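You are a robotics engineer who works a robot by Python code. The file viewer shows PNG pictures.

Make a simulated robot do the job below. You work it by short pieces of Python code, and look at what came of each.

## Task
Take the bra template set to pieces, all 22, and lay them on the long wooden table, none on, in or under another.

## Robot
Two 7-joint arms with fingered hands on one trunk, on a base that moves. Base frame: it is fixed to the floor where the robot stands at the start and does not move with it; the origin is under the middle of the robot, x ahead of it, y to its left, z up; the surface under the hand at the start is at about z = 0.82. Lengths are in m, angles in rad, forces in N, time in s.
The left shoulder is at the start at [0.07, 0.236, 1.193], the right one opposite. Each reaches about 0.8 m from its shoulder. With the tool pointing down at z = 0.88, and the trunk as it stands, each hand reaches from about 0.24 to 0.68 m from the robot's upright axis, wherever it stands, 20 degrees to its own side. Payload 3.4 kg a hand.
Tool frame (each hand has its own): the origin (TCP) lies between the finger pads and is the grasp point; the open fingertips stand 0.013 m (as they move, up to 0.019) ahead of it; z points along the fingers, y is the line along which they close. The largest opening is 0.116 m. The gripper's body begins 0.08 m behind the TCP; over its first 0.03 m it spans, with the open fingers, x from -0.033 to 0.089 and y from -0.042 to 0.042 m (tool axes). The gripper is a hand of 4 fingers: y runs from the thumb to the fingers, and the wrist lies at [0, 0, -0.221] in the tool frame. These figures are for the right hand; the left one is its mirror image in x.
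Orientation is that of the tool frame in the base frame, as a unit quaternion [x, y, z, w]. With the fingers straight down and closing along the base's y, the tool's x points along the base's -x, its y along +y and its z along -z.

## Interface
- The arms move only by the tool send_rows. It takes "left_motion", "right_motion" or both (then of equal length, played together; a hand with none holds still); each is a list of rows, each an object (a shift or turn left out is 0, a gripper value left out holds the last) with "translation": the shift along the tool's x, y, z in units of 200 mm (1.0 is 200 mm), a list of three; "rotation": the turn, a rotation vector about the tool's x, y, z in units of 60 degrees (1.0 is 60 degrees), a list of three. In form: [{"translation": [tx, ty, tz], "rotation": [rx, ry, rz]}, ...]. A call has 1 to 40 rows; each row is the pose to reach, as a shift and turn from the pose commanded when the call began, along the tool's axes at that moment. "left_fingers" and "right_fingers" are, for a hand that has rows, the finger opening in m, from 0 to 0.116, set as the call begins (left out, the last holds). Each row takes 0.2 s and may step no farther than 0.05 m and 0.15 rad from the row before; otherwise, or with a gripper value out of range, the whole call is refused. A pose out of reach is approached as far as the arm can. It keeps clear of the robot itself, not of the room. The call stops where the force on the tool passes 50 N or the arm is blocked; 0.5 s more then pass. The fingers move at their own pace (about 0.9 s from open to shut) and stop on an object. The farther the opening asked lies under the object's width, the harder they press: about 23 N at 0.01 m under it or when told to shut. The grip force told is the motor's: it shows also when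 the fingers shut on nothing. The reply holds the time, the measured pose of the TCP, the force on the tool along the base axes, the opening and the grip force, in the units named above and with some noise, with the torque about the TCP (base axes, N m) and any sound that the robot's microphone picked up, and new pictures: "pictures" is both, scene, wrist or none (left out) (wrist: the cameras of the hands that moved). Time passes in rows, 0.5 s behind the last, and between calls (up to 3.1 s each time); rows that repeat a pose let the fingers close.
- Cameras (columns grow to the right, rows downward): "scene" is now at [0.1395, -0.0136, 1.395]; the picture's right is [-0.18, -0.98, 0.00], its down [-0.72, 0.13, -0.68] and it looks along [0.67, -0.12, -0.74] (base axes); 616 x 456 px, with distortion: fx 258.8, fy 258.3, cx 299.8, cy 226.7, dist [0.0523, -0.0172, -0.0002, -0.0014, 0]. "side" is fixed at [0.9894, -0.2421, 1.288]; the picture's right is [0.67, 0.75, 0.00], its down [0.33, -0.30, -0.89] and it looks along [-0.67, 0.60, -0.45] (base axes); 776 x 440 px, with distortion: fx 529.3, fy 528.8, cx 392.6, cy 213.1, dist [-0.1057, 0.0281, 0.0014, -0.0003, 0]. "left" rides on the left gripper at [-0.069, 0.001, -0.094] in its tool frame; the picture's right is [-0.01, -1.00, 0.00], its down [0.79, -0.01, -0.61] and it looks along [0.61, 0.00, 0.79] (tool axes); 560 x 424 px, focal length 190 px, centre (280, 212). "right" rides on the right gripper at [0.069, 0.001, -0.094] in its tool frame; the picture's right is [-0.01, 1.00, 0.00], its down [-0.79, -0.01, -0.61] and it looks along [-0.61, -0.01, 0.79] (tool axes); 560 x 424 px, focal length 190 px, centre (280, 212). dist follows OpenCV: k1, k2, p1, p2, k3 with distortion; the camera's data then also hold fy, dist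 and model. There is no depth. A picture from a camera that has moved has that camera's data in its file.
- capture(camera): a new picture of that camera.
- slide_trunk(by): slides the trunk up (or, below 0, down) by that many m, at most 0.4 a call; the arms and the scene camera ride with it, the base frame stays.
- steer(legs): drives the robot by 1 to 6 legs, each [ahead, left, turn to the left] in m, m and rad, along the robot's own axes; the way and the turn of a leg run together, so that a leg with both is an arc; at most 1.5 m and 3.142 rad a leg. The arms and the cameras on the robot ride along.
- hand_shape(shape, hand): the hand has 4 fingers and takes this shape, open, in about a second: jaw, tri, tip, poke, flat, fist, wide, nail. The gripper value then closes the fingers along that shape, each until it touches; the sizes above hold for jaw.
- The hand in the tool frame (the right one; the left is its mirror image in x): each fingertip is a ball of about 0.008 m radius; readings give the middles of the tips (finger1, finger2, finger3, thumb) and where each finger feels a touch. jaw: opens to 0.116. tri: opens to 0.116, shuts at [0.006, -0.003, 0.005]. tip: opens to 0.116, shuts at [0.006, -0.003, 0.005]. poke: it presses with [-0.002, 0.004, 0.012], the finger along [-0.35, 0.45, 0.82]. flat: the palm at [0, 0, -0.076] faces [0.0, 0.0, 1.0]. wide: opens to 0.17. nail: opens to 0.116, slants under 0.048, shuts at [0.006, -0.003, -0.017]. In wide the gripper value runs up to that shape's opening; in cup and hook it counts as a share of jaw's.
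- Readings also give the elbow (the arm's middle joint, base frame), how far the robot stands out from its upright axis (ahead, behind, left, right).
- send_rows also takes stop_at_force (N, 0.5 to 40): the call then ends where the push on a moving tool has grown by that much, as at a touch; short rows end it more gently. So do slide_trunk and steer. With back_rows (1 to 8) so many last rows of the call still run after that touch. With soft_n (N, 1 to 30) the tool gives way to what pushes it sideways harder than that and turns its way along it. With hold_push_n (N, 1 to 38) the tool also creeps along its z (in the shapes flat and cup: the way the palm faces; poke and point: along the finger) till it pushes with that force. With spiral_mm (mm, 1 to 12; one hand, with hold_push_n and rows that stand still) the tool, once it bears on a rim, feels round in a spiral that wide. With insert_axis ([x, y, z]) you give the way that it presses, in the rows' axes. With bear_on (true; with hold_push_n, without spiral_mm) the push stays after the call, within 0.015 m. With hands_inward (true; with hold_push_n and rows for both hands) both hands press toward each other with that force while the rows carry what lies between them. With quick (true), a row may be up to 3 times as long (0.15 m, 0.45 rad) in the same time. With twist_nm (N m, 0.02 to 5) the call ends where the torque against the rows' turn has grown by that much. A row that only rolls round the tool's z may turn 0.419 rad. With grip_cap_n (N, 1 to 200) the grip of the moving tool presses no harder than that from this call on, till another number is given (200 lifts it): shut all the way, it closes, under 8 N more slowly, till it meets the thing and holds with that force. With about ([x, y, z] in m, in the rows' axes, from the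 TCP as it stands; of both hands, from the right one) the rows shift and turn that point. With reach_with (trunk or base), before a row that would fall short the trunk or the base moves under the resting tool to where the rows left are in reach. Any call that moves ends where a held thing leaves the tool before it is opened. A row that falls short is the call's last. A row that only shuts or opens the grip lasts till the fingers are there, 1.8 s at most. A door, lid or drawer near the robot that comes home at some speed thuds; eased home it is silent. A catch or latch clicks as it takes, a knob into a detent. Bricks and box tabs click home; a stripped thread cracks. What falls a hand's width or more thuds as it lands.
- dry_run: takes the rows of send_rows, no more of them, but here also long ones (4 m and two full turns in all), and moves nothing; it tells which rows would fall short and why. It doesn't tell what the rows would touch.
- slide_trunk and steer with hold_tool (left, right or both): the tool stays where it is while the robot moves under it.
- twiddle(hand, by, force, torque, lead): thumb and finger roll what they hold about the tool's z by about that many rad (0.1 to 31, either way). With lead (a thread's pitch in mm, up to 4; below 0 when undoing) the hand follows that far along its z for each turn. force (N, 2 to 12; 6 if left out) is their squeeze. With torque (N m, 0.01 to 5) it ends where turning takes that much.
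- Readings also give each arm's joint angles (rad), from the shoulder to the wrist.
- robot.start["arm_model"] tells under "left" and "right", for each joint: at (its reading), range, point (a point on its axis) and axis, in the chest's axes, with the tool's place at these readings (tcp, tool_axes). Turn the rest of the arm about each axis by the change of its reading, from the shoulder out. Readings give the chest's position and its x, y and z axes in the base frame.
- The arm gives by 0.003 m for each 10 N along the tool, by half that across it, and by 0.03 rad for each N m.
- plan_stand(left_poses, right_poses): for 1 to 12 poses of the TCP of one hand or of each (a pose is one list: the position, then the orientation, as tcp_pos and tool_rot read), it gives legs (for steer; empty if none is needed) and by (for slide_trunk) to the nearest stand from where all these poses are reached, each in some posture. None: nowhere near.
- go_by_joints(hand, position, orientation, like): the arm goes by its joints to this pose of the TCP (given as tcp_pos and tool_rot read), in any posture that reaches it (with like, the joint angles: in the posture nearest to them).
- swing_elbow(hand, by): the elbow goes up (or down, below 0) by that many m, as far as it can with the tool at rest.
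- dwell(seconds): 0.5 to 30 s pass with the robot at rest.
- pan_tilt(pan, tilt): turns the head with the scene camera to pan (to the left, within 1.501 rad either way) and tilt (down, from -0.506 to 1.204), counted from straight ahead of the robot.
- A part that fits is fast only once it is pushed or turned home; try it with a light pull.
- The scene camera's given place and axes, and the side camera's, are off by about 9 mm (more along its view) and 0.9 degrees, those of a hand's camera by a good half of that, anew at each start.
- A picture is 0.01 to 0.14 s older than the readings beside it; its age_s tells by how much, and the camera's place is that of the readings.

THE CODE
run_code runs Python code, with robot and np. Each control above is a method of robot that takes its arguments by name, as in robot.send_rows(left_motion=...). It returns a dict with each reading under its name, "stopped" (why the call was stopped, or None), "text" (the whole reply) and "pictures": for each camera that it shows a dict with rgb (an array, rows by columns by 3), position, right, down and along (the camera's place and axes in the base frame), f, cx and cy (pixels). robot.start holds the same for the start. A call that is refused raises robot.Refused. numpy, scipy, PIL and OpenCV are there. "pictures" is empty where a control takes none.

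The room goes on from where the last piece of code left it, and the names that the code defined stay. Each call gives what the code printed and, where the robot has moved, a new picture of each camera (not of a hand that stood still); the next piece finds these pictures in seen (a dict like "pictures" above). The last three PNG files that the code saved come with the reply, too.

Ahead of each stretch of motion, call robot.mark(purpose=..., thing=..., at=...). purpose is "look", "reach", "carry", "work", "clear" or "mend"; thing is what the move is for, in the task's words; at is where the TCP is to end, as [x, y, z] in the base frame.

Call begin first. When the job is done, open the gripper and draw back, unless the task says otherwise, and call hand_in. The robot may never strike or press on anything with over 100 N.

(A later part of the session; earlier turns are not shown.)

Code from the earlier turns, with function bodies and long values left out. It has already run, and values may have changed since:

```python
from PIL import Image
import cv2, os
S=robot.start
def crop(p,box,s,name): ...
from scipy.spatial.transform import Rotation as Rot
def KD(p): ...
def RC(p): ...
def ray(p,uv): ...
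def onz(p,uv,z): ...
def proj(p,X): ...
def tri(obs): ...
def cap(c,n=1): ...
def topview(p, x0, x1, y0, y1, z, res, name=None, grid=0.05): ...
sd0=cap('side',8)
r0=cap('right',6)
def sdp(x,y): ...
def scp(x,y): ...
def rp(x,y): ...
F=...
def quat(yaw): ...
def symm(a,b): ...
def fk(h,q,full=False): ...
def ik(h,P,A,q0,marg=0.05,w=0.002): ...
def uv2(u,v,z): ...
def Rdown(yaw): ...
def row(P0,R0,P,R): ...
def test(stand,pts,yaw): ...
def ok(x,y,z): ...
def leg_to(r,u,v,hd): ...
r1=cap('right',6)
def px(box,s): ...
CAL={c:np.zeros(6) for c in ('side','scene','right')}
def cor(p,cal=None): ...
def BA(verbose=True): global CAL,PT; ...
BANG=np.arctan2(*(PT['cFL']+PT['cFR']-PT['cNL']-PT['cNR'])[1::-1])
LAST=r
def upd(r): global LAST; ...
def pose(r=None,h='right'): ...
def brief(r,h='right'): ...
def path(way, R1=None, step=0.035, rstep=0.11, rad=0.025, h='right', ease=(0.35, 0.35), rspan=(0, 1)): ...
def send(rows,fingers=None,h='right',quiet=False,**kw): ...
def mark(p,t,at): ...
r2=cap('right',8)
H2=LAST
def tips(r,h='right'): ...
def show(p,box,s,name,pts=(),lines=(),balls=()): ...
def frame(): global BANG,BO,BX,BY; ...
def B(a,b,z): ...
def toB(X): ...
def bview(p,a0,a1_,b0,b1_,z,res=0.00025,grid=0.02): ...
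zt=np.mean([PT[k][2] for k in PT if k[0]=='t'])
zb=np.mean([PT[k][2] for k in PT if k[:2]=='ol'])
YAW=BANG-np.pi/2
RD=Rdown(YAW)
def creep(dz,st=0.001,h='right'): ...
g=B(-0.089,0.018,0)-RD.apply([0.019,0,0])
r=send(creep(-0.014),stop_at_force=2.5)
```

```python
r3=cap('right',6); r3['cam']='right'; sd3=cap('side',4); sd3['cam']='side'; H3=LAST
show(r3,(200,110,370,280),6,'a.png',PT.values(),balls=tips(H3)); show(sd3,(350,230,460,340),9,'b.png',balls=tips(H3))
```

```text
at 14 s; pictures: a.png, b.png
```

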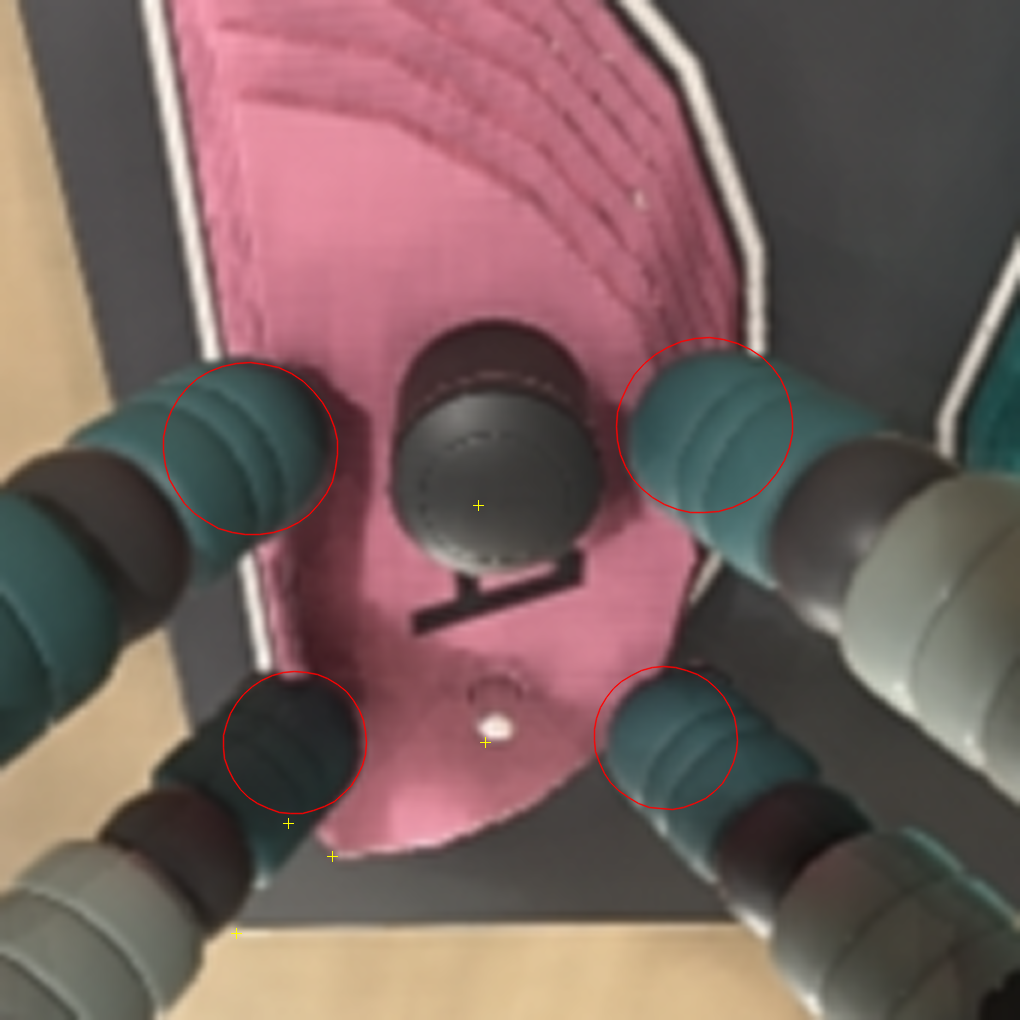

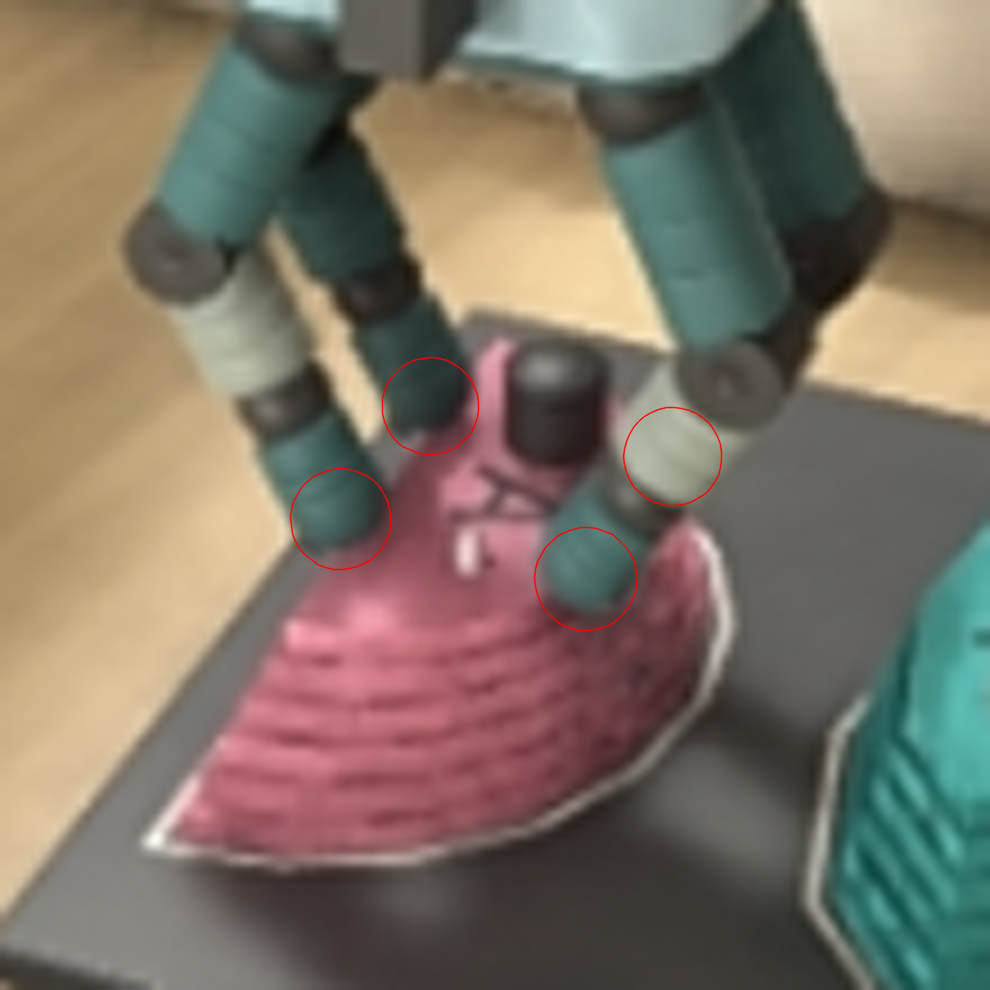

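```python
def camtool(p,r):
    P,R=pose(r); return R.inv().apply(p['position']-P), (R.inv()*Rot.from_matrix(RC(p).T))
for p,rr in [(r0,S),(r2,H2),(r3,H3)]:
    a,b=camtool(p,rr); print(a,b.as_rotvec())
for i in range(3):
    p=robot.capture(camera='right')['pictures']['right']; print(p['position'],p['along'])
print(robot.capture(camera='right')['text'])
for p,rr in [(r2,H2),(r3,H3)]:
    print(proj(cor(p),tips(rr)).round(1).tolist())
```

```text
[ 0.0683  0.0001 -0.0949] [-0.5067 -0.5123  1.521 ]
[ 0.0692 -0.0012 -0.0951] [-0.5116 -0.5129  1.5175]
[ 0.0713  0.0008 -0.0929] [-0.5081 -0.5163  1.5182]
[0.4989 0.2752 0.966 ] [ 0.2553 -0.5523 -0.7936]
[0.4989 0.2752 0.966 ] [ 0.2553 -0.5523 -0.7936]
[0.4989 0.2752 0.966 ] [ 0.2553 -0.5523 -0.7936]
taken
[[327.7, 176.4], [319.9, 227.7], [244.3, 228.5], [234.0, 178.1]]
[[316.7, 180.6], [310.4, 232.4], [248.8, 233.2], [241.5, 184.5]]
at 14 s; pictures: none, as the robot has not moved
```

```python
r=upd(robot.dwell(seconds=0.5)); brief(r); p=robot.capture(camera='right')['pictures']['right']; print(p['position'],camtool(p,r)[0],r['chest position'],r['chest axes'],r['right_joint angles'])
def fkw(r,h='right'):
    P,A=fk(h,r[h+'_joint angles']); C=np.array(r['chest axes']).T
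    return np.array(r['chest position'])+C@P
for rr in (S,H2,H3,r): print(fkw(rr),rr['right_tcp_pos'],rr['chest position'])
```

```text
t14.0 P [0.529  0.2105 0.8731] yaw -64.7 tilt [0.003 0.001] F [-1.2, 0.0, 1.4] T [0.03, 0.02, 0.0] w 0.0254 g 0.0 stop None
    right_mean force: [-0.36, -0.29, 0.84]
    right_touch: [-, -, -, [0.0184, -0.0189, 0.0107]]
[0.499  0.2751 0.966 ] [ 0.0712  0.0008 -0.0929] [0.1474, 0.1947, 1.1925] [[0.9671, 0.2545, -0.0018], [-0.2545, 0.9671, -0.0011], [0.0015, 0.0015, 1.0]] [1.309, 0.635, -1.623, 2.033, 1.285, -1.484, 1.234]
[0.3445 0.0316 1.0806] [0.3464, 0.033, 1.0788] [0.0028, 0.0022, 1.1936]
[0.5255 0.2192 0.9224] [0.5266, 0.2226, 0.9209] [0.1476, 0.1948, 1.1925]
[0.527  0.2081 0.8734] [0.5289, 0.2105, 0.8731] [0.1474, 0.1947, 1.1925]
[0.5273 0.2078 0.8733] [0.529, 0.2105, 0.8731] [0.1474, 0.1947, 1.1925]
at 14 s; pictures: scene, side
```

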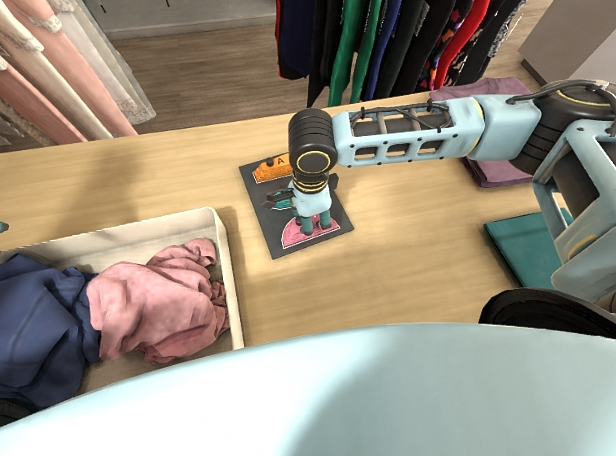

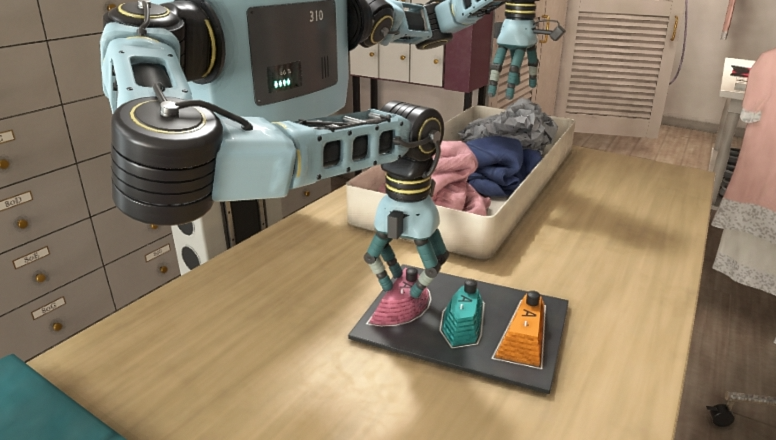

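```python
P,R=pose(); t=P+0.001*BX+[0,0,0.0015]
mark('reach','knob of the pink templates',t)
r=send([row(P,R,t,R)]*4,0.008); print(r['right_fingertips'])
mark('work','knob of the pink templates',t+[0,0,0.015])
r=send(creep(0.015),stop_at_force=3.5,pictures='none')
```

```text
t15.1 P [0.5292 0.2102 0.8743] yaw -64.7 tilt [ 0.004 -0.   ] F [-0.5, -0.3, 1.0] T [-0.02, 0.0, 0.03] w 0.017 g 20.5 stop None
    right_mean force: [-0.29, 0.05, 0.44]
    right_touch: [[0.0143, 0.0202, 0.0142], [-0.0138, 0.0191, 0.0141], [-0.0178, -0.0198, 0.0139], [0.0189, -0.0186, 0.014]]
    right joints allow a turn about the tool's z of: [2.094, -4.189]
[[0.0193, 0.0187, 0.0051], [-0.0189, 0.0173, 0.0054], [-0.0183, -0.0186, 0.0058], [0.019, -0.0182, 0.0054]]
t16.4 P [0.5283 0.2098 0.8749] yaw -64.7 tilt [ 0.004 -0.   ] F [0.2, 0.2, 0.4] T [0.06, 0.03, 0.0] w 0.0175 g 22.1 stop stopped in row 4 (right hand): the force on the tool changed by as much as was asked; the commanded pose now lies on the row's line, as far along as the tool got
    right_touch: [[0.0134, 0.0198, 0.0135], [-0.0134, 0.0187, 0.0148], [-0.0186, -0.019, 0.0142], [0.0192, -0.0187, 0.0145]]
    right joints allow a turn about the tool's z of: [2.094, -4.189]
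    stopped in row 4 (right hand): the force on the tool changed by as much as was asked; the commanded pose now lies on the row's line, as far along as the tool got
at 16 s; pictures: scene, right, side
```

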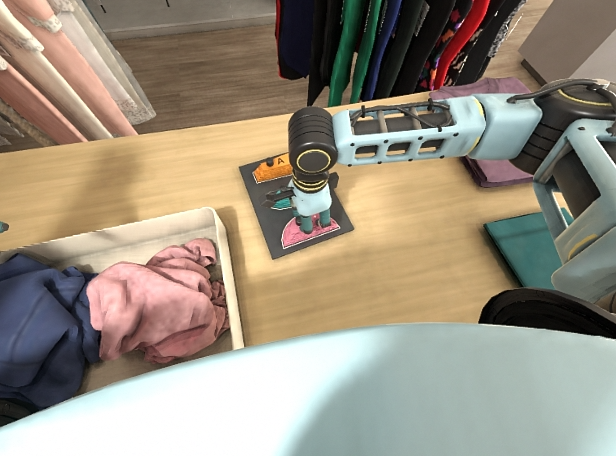

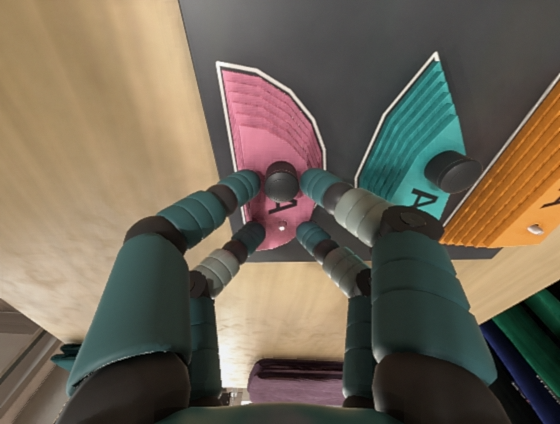

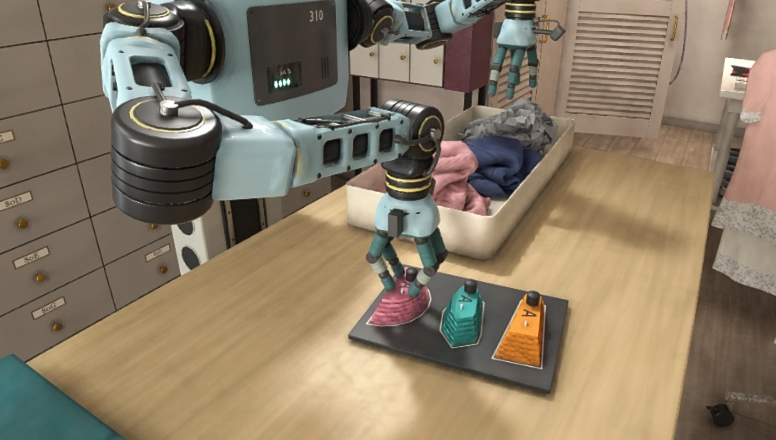

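```python
P,R=pose(); t=np.array([0.5292,0.2103,0.8788])
mark('mend','knob of the pink templates',t)
r=send([row(P,R,P,R),row(P,R,(P+t)/2,R),row(P,R,t,R)],0.025)
P,R=pose()
r=send([row(P,R,P,R)],0.008); print(r['right_fingertips'])
```

```text
t18.0 P [0.5298 0.21   0.8787] yaw -64.7 tilt [0.003 0.001] F [-1.0, -0.3, 0.7] T [-0.03, 0.0, -0.01] w 0.0259 g 0.1 stop None
    right joints allow a turn about the tool's z of: [2.094, -4.189]
t19.5 P [0.5303 0.2089 0.8797] yaw -64.7 tilt [ 0.004 -0.   ] F [-0.5, -1.6, -0.4] T [-0.04, 0.02, 0.05] w 0.0134 g 14.0 stop None
    right_mean force: [-0.7, -0.92, 0.14]
    right_touch: [[0.0191, 0.0097, 0.0038], -, -, [0.0194, -0.0091, 0.0039]]
    right joints allow a turn about the tool's z of: [2.094, -4.189]
[[0.0189, 0.0145, 0.0038], [-0.0189, 0.0052, 0.0008], [-0.0197, -0.006, 0.001], [0.018, -0.0129, 0.0037]]
at 20 s; pictures: scene, right, side
```

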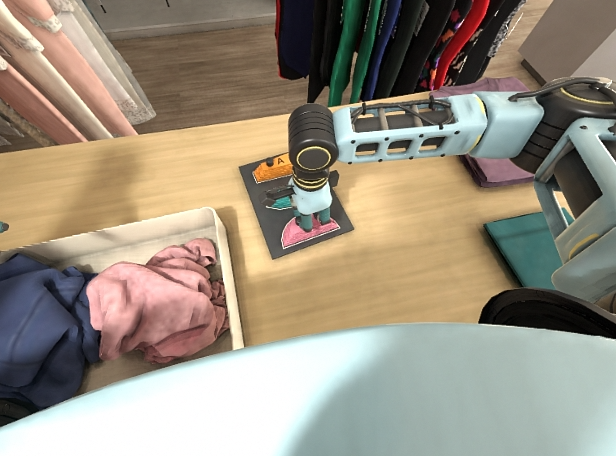

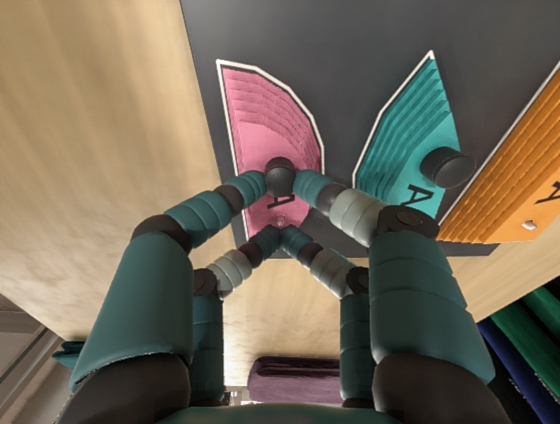

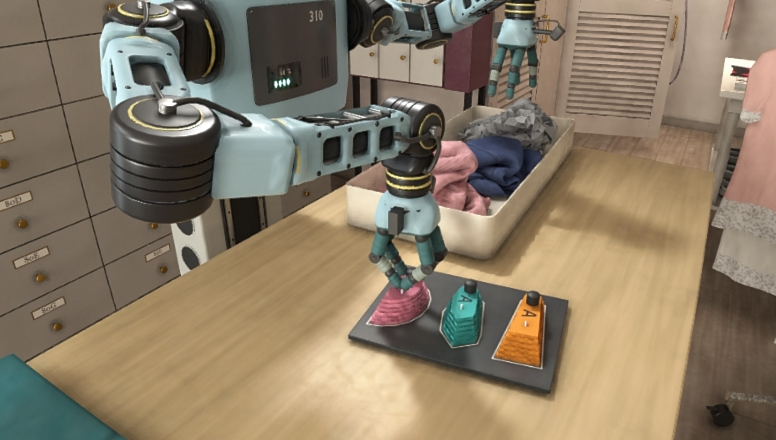

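```python
P,R=pose()
mark('work','knob of the pink templates',P+[0,0,0.016])
r=send(creep(0.016),stop_at_force=4.0); print(r['right_fingertips'])
p=cap('side',3); p['cam']='side'; show(p,(335,215,585,405),5,'a.png'); p=cap('right',3); p['cam']='right'; show(p,(200,110,370,280),6,'b.png');
```

```text
t21.2 P [0.5304 0.2112 0.8798] yaw -64.7 tilt [ 0.007 -0.004] F [-0.3, -3.2, -0.2] T [-0.07, -0.01, -0.01] w 0.0113 g 9.1 stop stopped in row 6 (right hand): the force on the tool changed by as much as was asked; the commanded pose now lies on the row's line, as far along as the tool got
    right_touch: [[0.0198, 0.0088, 0.0037], -, -, [0.0186, -0.0091, 0.0049]]
    right joints allow a turn about the tool's z of: [1.92, -4.189]
    stopped in row 6 (right hand): the force on the tool changed by as much as was asked; the commanded pose now lies on the row's line, as far along as the tool got
[[0.0189, 0.0145, 0.0038], [-0.0183, 0.0072, 0.0024], [-0.0189, -0.0066, 0.001], [0.0174, -0.0154, 0.0054]]
at 21 s; pictures: scene, side, a.png, b.png
```

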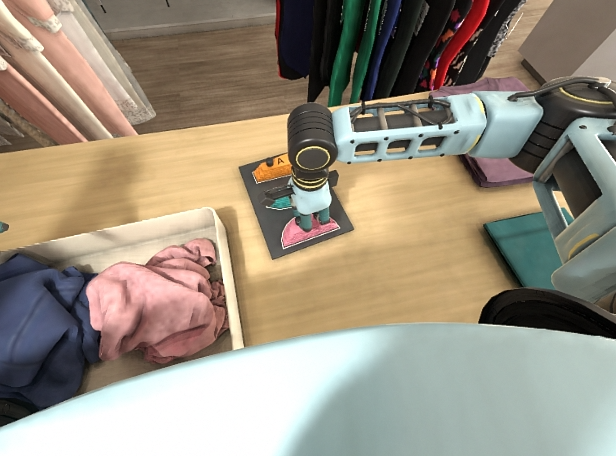

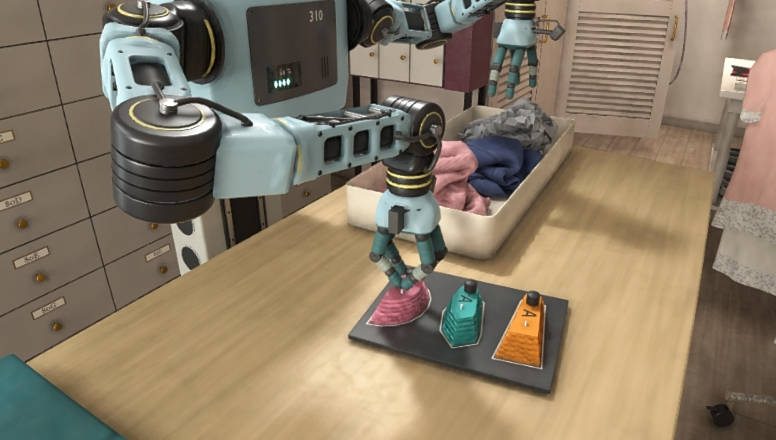

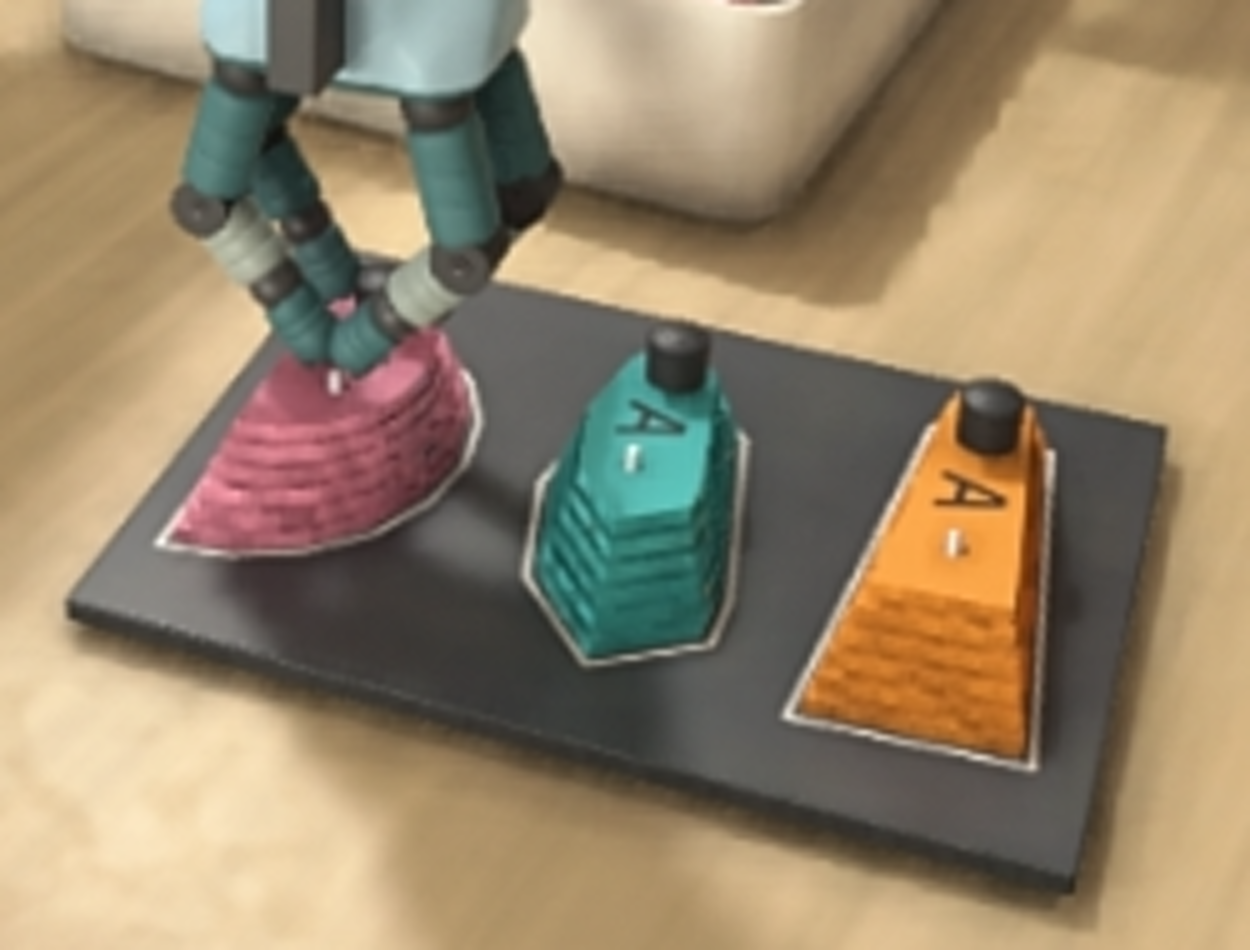

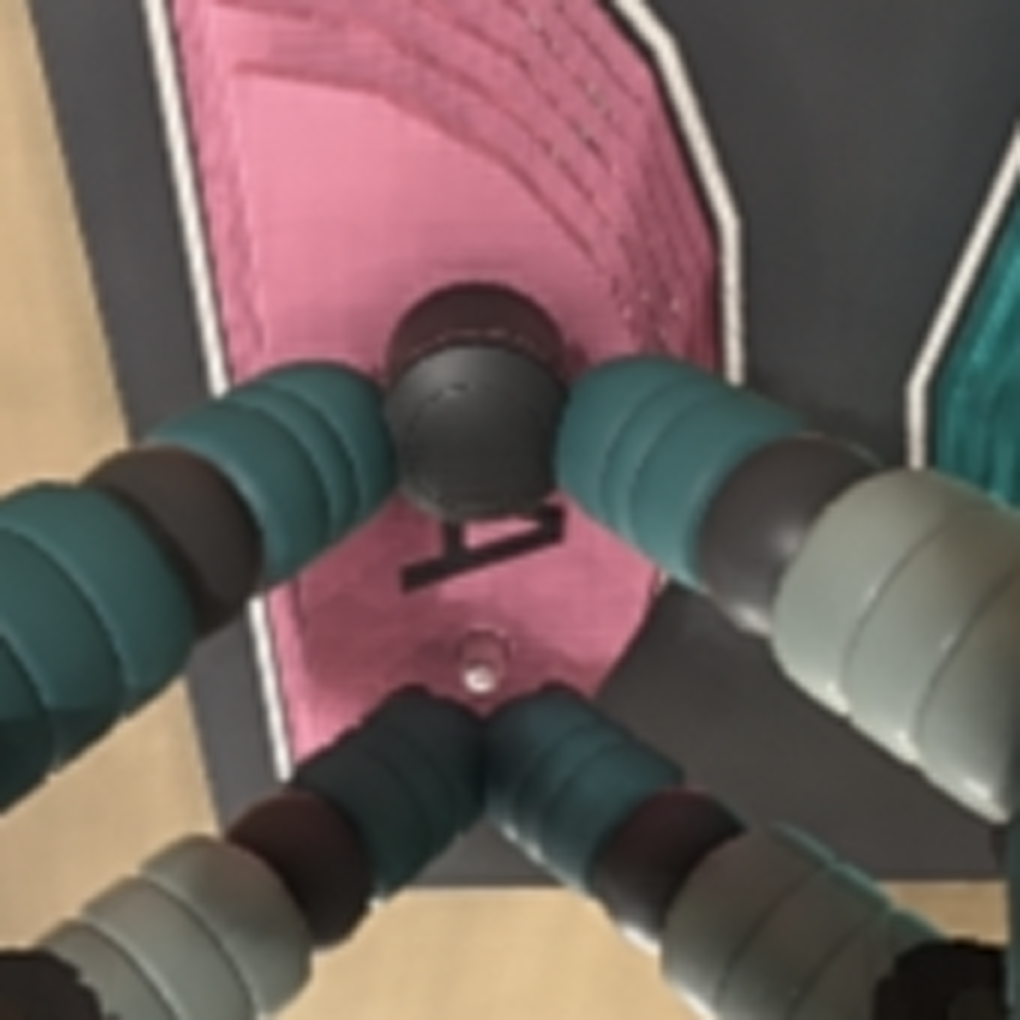

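```python
P,R=pose()
mark('work','knob of the pink templates',P+[0,0,0.005])
rows=[row(P,R,P+[0,-0.001,0],R)]*2+[row(P,R,P+[0,-0.001,0.001*k],R) for k in (1,2,3,4,5,5,5)]
r=send(rows,0.003,stop_at_force=16); print(r['right_fingertips'])
p=cap('side',3); p['cam']='side'; show(p,(335,215,585,405),5,'a.png'); p=cap('right',3); p['cam']='right'; show(p,(200,110,370,280),6,'b.png');
```

```text
t23.2 P [0.53   0.2098 0.8854] yaw -64.7 tilt [ 0.004 -0.005] F [-0.8, 0.0, -1.1] T [0.01, 0.0, -0.01] w 0.0114 g 20.2 stop None
    right_mean force: [-0.19, 0.13, -0.12]
    right_touch: [[0.0187, 0.0093, 0.0044], -, -, [0.0189, -0.0086, 0.004]]
    right joints allow a turn about the tool's z of: [1.745, -4.189]
    heard: pop
[[0.0189, 0.0145, 0.0038], [-0.0198, 0.0051, 0.0012], [-0.0196, -0.0051, 0.0008], [0.0181, -0.0137, 0.0039]]
at 23 s; pictures: scene, right, side, a.png, b.png
```

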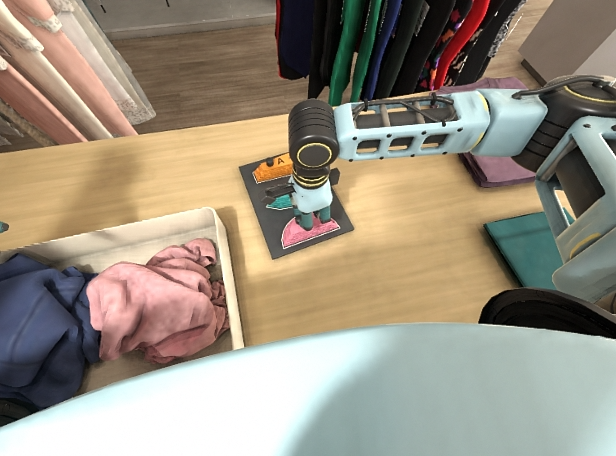

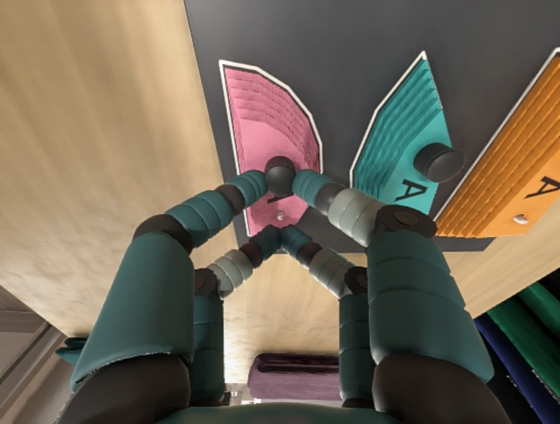

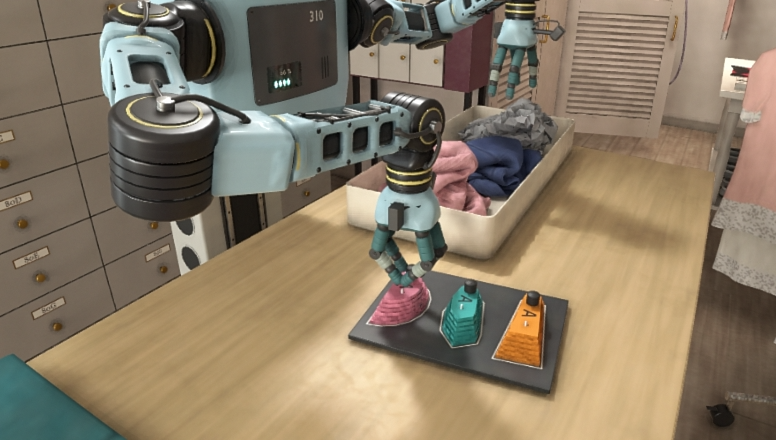

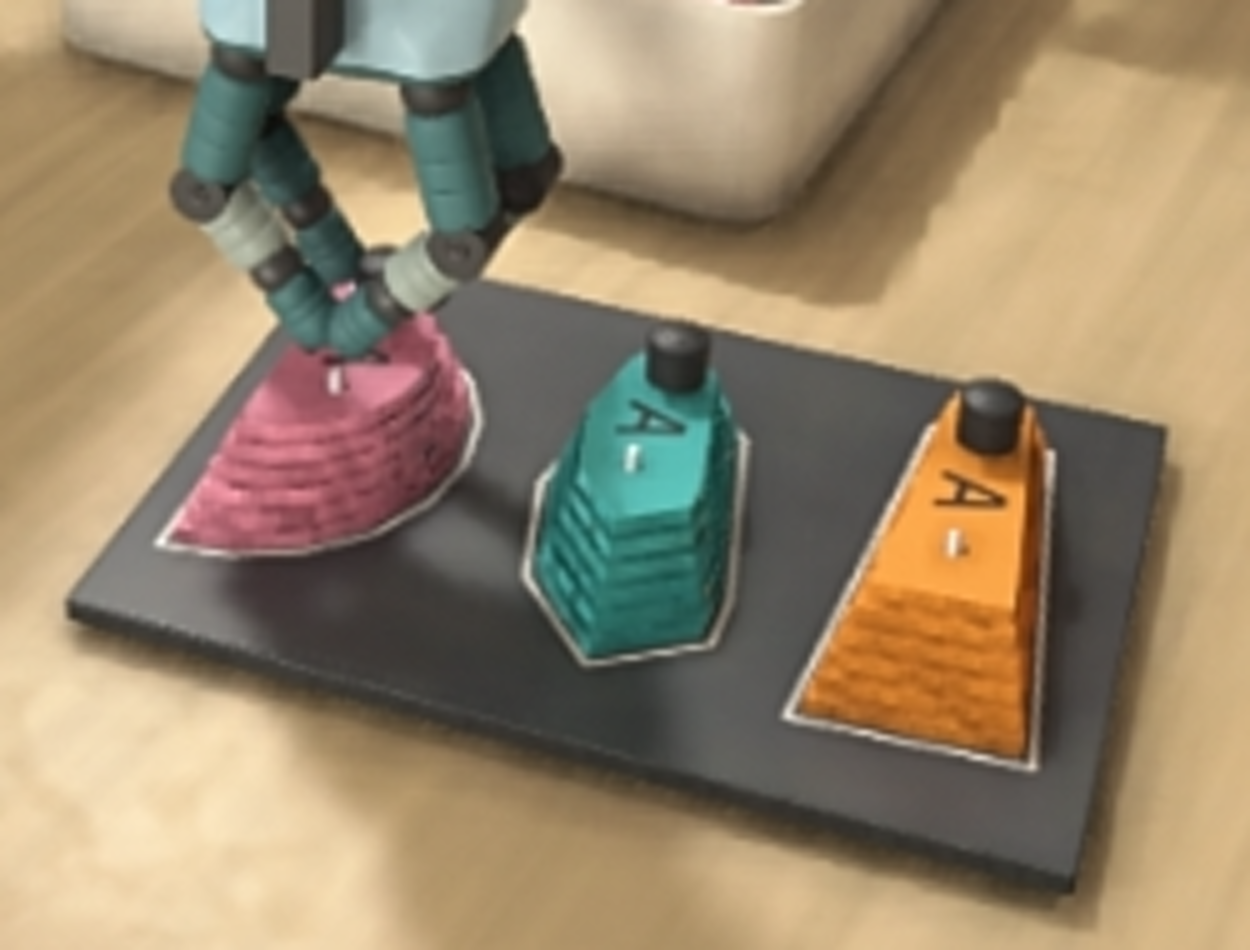

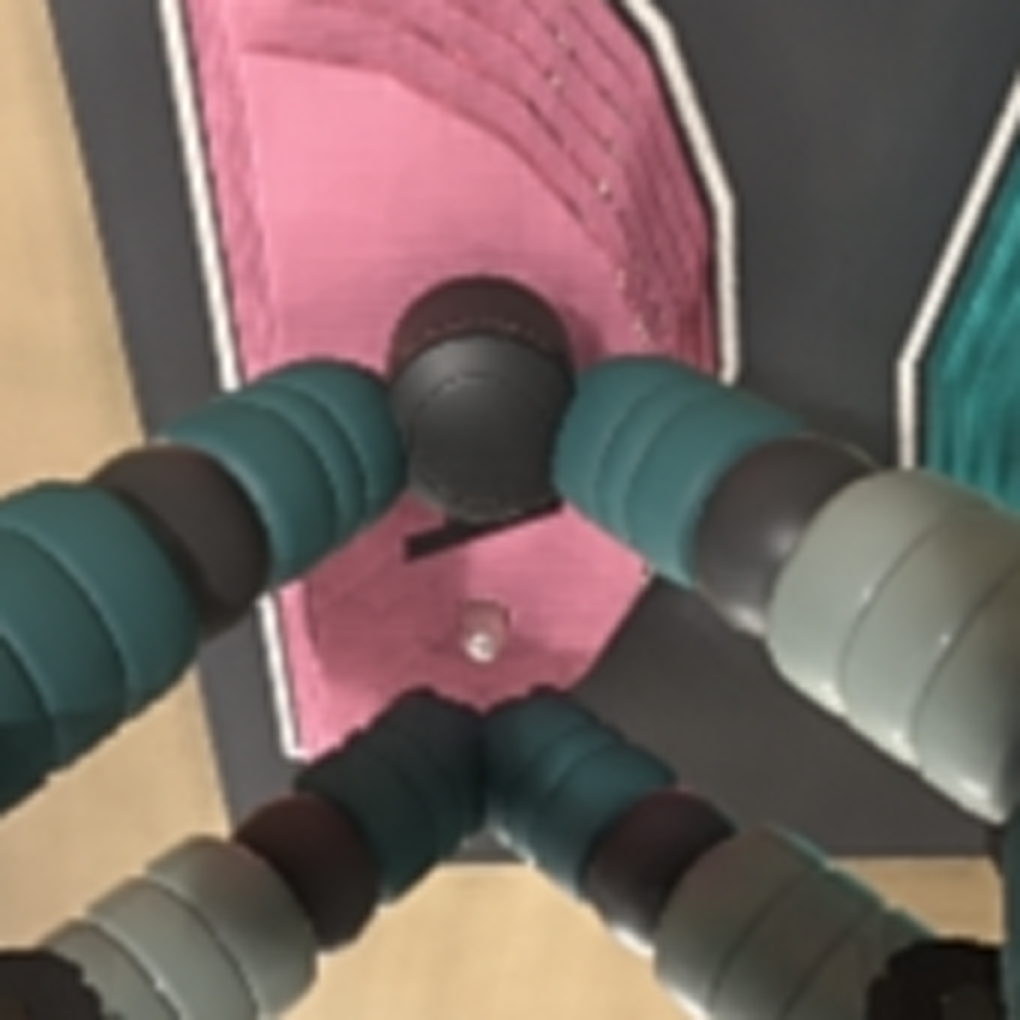

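```python
ZT=0.8244
P,R=pose()
def cap_tcp(a,b,z): return B(a,b,z)-RD.apply([0.019,0,0])
t=cap_tcp(0.02,-0.124,ZT+0.0173+0.004)
mark('carry','knob of the pink templates',t-[0,0,0.004])
rows=path([[P[0],P[1],0.915],[t[0],t[1],0.905],t],RD,step=0.03,rad=0.02); print(len(rows),robot.dry_run(right_motion=rows)['text'])
r=send(rows)
r=send(creep(-0.009),stop_at_force=2.5)
```

```text
11 every row is in reach
right fingertips at the last pose, as now bent (base frame): [[0.693, 0.152, 0.841], [0.701, 0.114, 0.844], [0.692, 0.11, 0.844], [0.668, 0.14, 0.841]]
t26.0 P [0.6897 0.1298 0.8451] yaw -64.7 tilt [-0.003  0.007] F [0.2, -0.4, -0.4] T [-0.01, -0.06, 0.0] w 0.0113 g 19.6 stop None
    right_touch: [[0.0198, 0.009, 0.0041], -, -, [0.0189, -0.0086, 0.0039]]
    right joints allow a turn about the tool's z of: [2.443, -3.491]
t28.3 P [0.6891 0.1282 0.8365] yaw -64.8 tilt [-0.003  0.007] F [0.2, 0.0, -0.4] T [0.0, -0.01, 0.0] w 0.0117 g 18.4 stop None
    right_touch: [[0.0191, 0.0091, 0.0042], -, -, [0.0185, -0.009, 0.0039]]
    right joints allow a turn about the tool's z of: [2.443, -3.491]
at 28 s; pictures: scene, right, side
```

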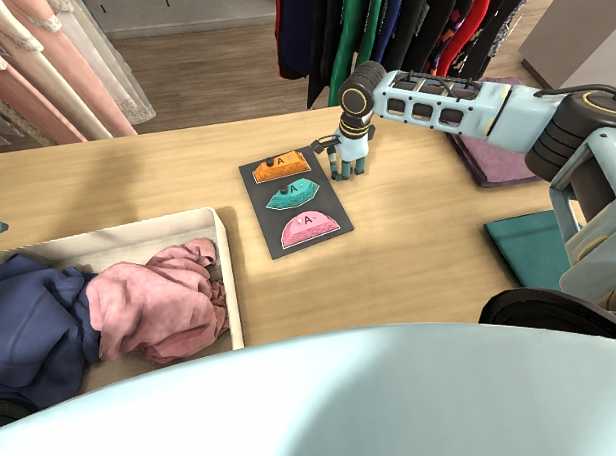

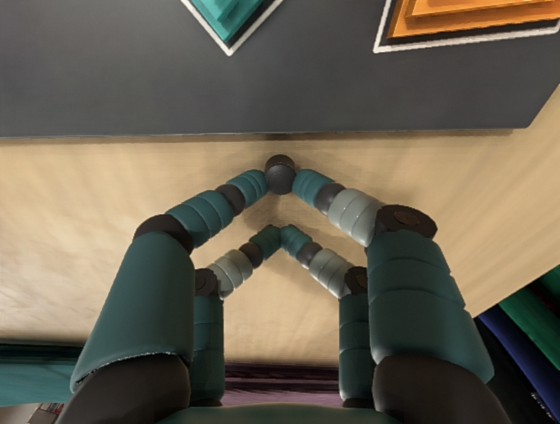

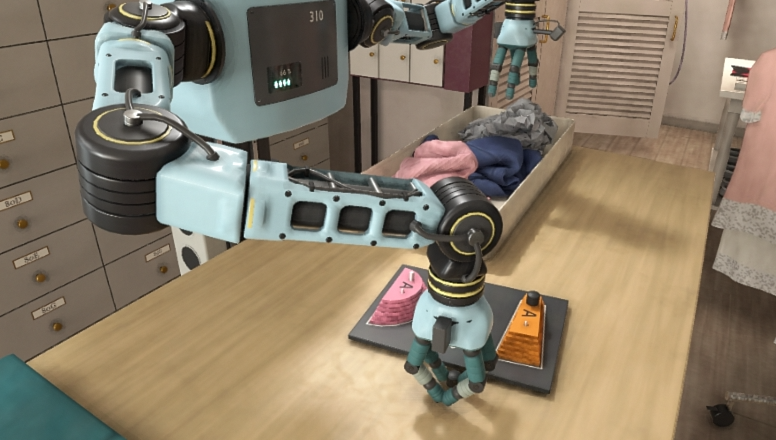

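```python
P,R=pose(); mark('carry','knob of the pink templates',P-[0,0,0.003])
r=send(creep(-0.008),stop_at_force=2.5); print(r['right_fingertips'],fkw(r),r['chest position'],r['chest axes'])
r4=cap('right',4); r4['cam']='right'; sd4=cap('side',3); sd4['cam']='side'; H4=LAST
print(camtool(r4,r)[0])
show(r4,(200,110,370,280),6,'a.png',balls=tips(r)); show(sd4,(390,330,500,430),9,'b.png',balls=tips(r));
```

```text
t29.6 P [0.6881 0.1298 0.8374] yaw -64.8 tilt [-0.003  0.007] F [0.9, -0.4, 2.1] T [0.03, 0.01, -0.02] w 0.0117 g 19.4 stop stopped in row 4 (right hand): the force on the tool changed by as much as was asked; the commanded pose now lies on the row's line, as far along as the tool got
    right_touch: [[0.0185, 0.0086, 0.004], -, -, [0.0194, -0.0081, 0.0049]]
    right joints allow a turn about the tool's z of: [2.443, -3.491]
    stopped in row 4 (right hand): the force on the tool changed by as much as was asked; the commanded pose now lies on the row's line, as far along as the tool got
[[0.0189, 0.0145, 0.0038], [-0.0198, 0.0051, 0.0012], [-0.0196, -0.0051, 0.0008], [0.0192, -0.0123, 0.0045]] [0.687  0.1274 0.8364] [0.1473, 0.1954, 1.1915] [[0.9671, 0.2545, -0.0021], [-0.2545, 0.9671, -0.0008], [0.0018, 0.0013, 1.0]]
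[ 0.0677  0.0003 -0.092 ]
at 30 s; pictures: scene, side, a.png, b.png
```

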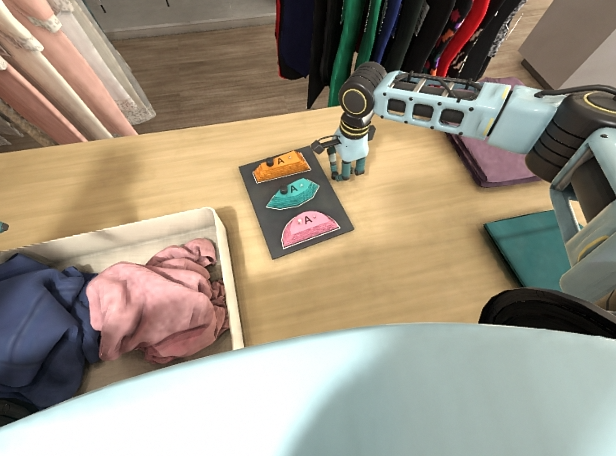

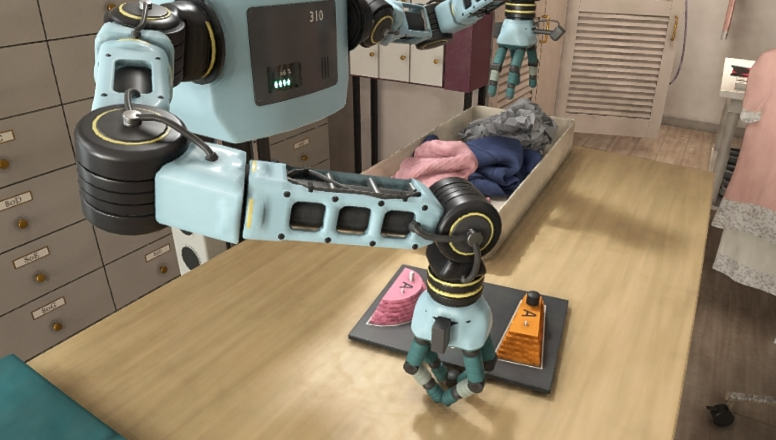

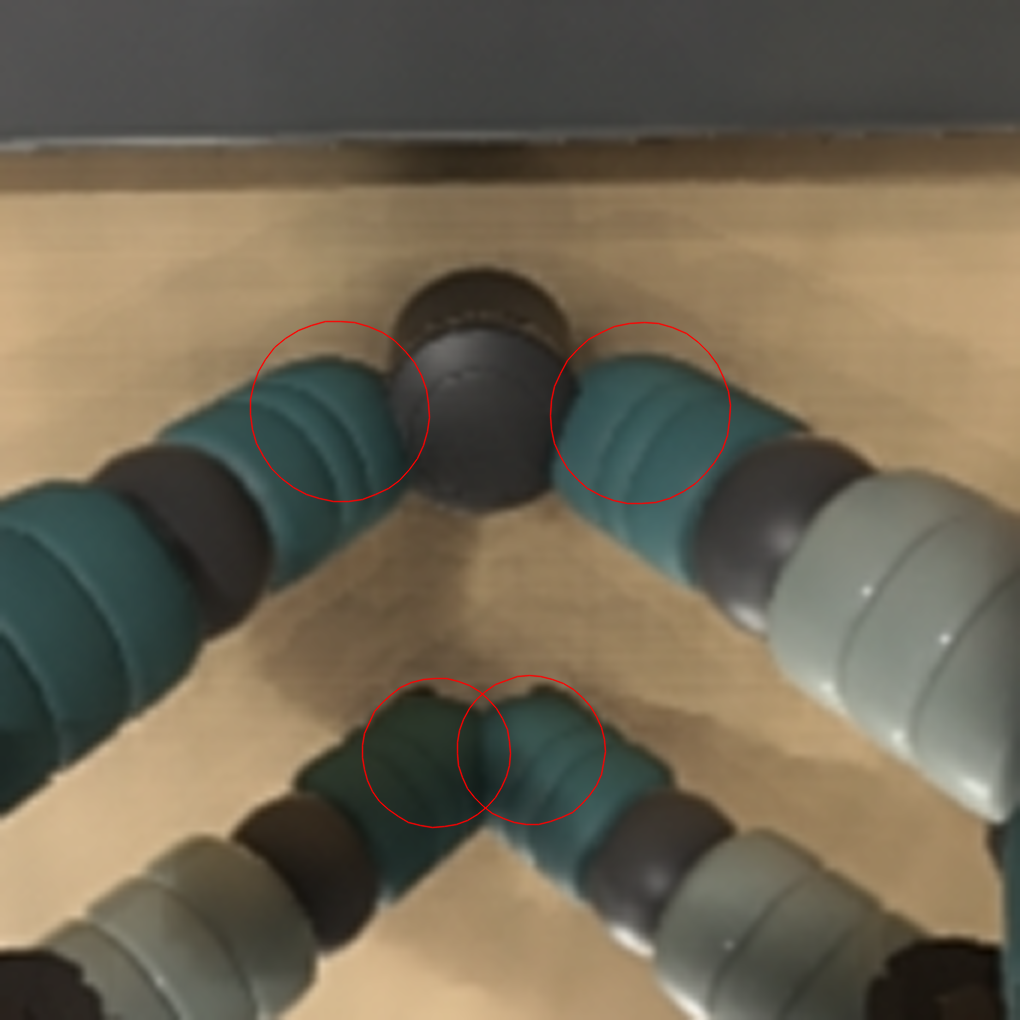

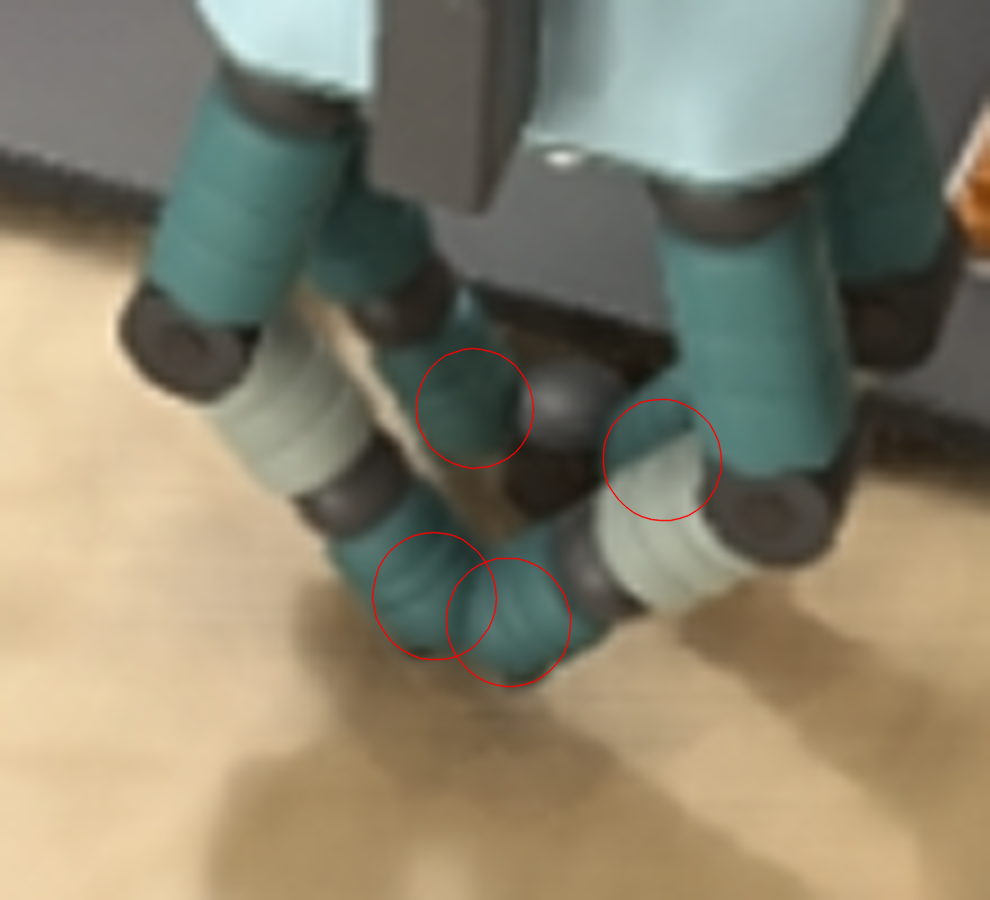

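```python
Image.fromarray(bview(r4,-0.14,0.14,-0.11,0.0,zb)).save('a.png')
crop(r4,(160,0,560,150),4,'b.png')
crop(r3,(160,30,560,290),4,'c.png')
```

```text
at 30 s; pictures: a.png, b.png, c.png
```

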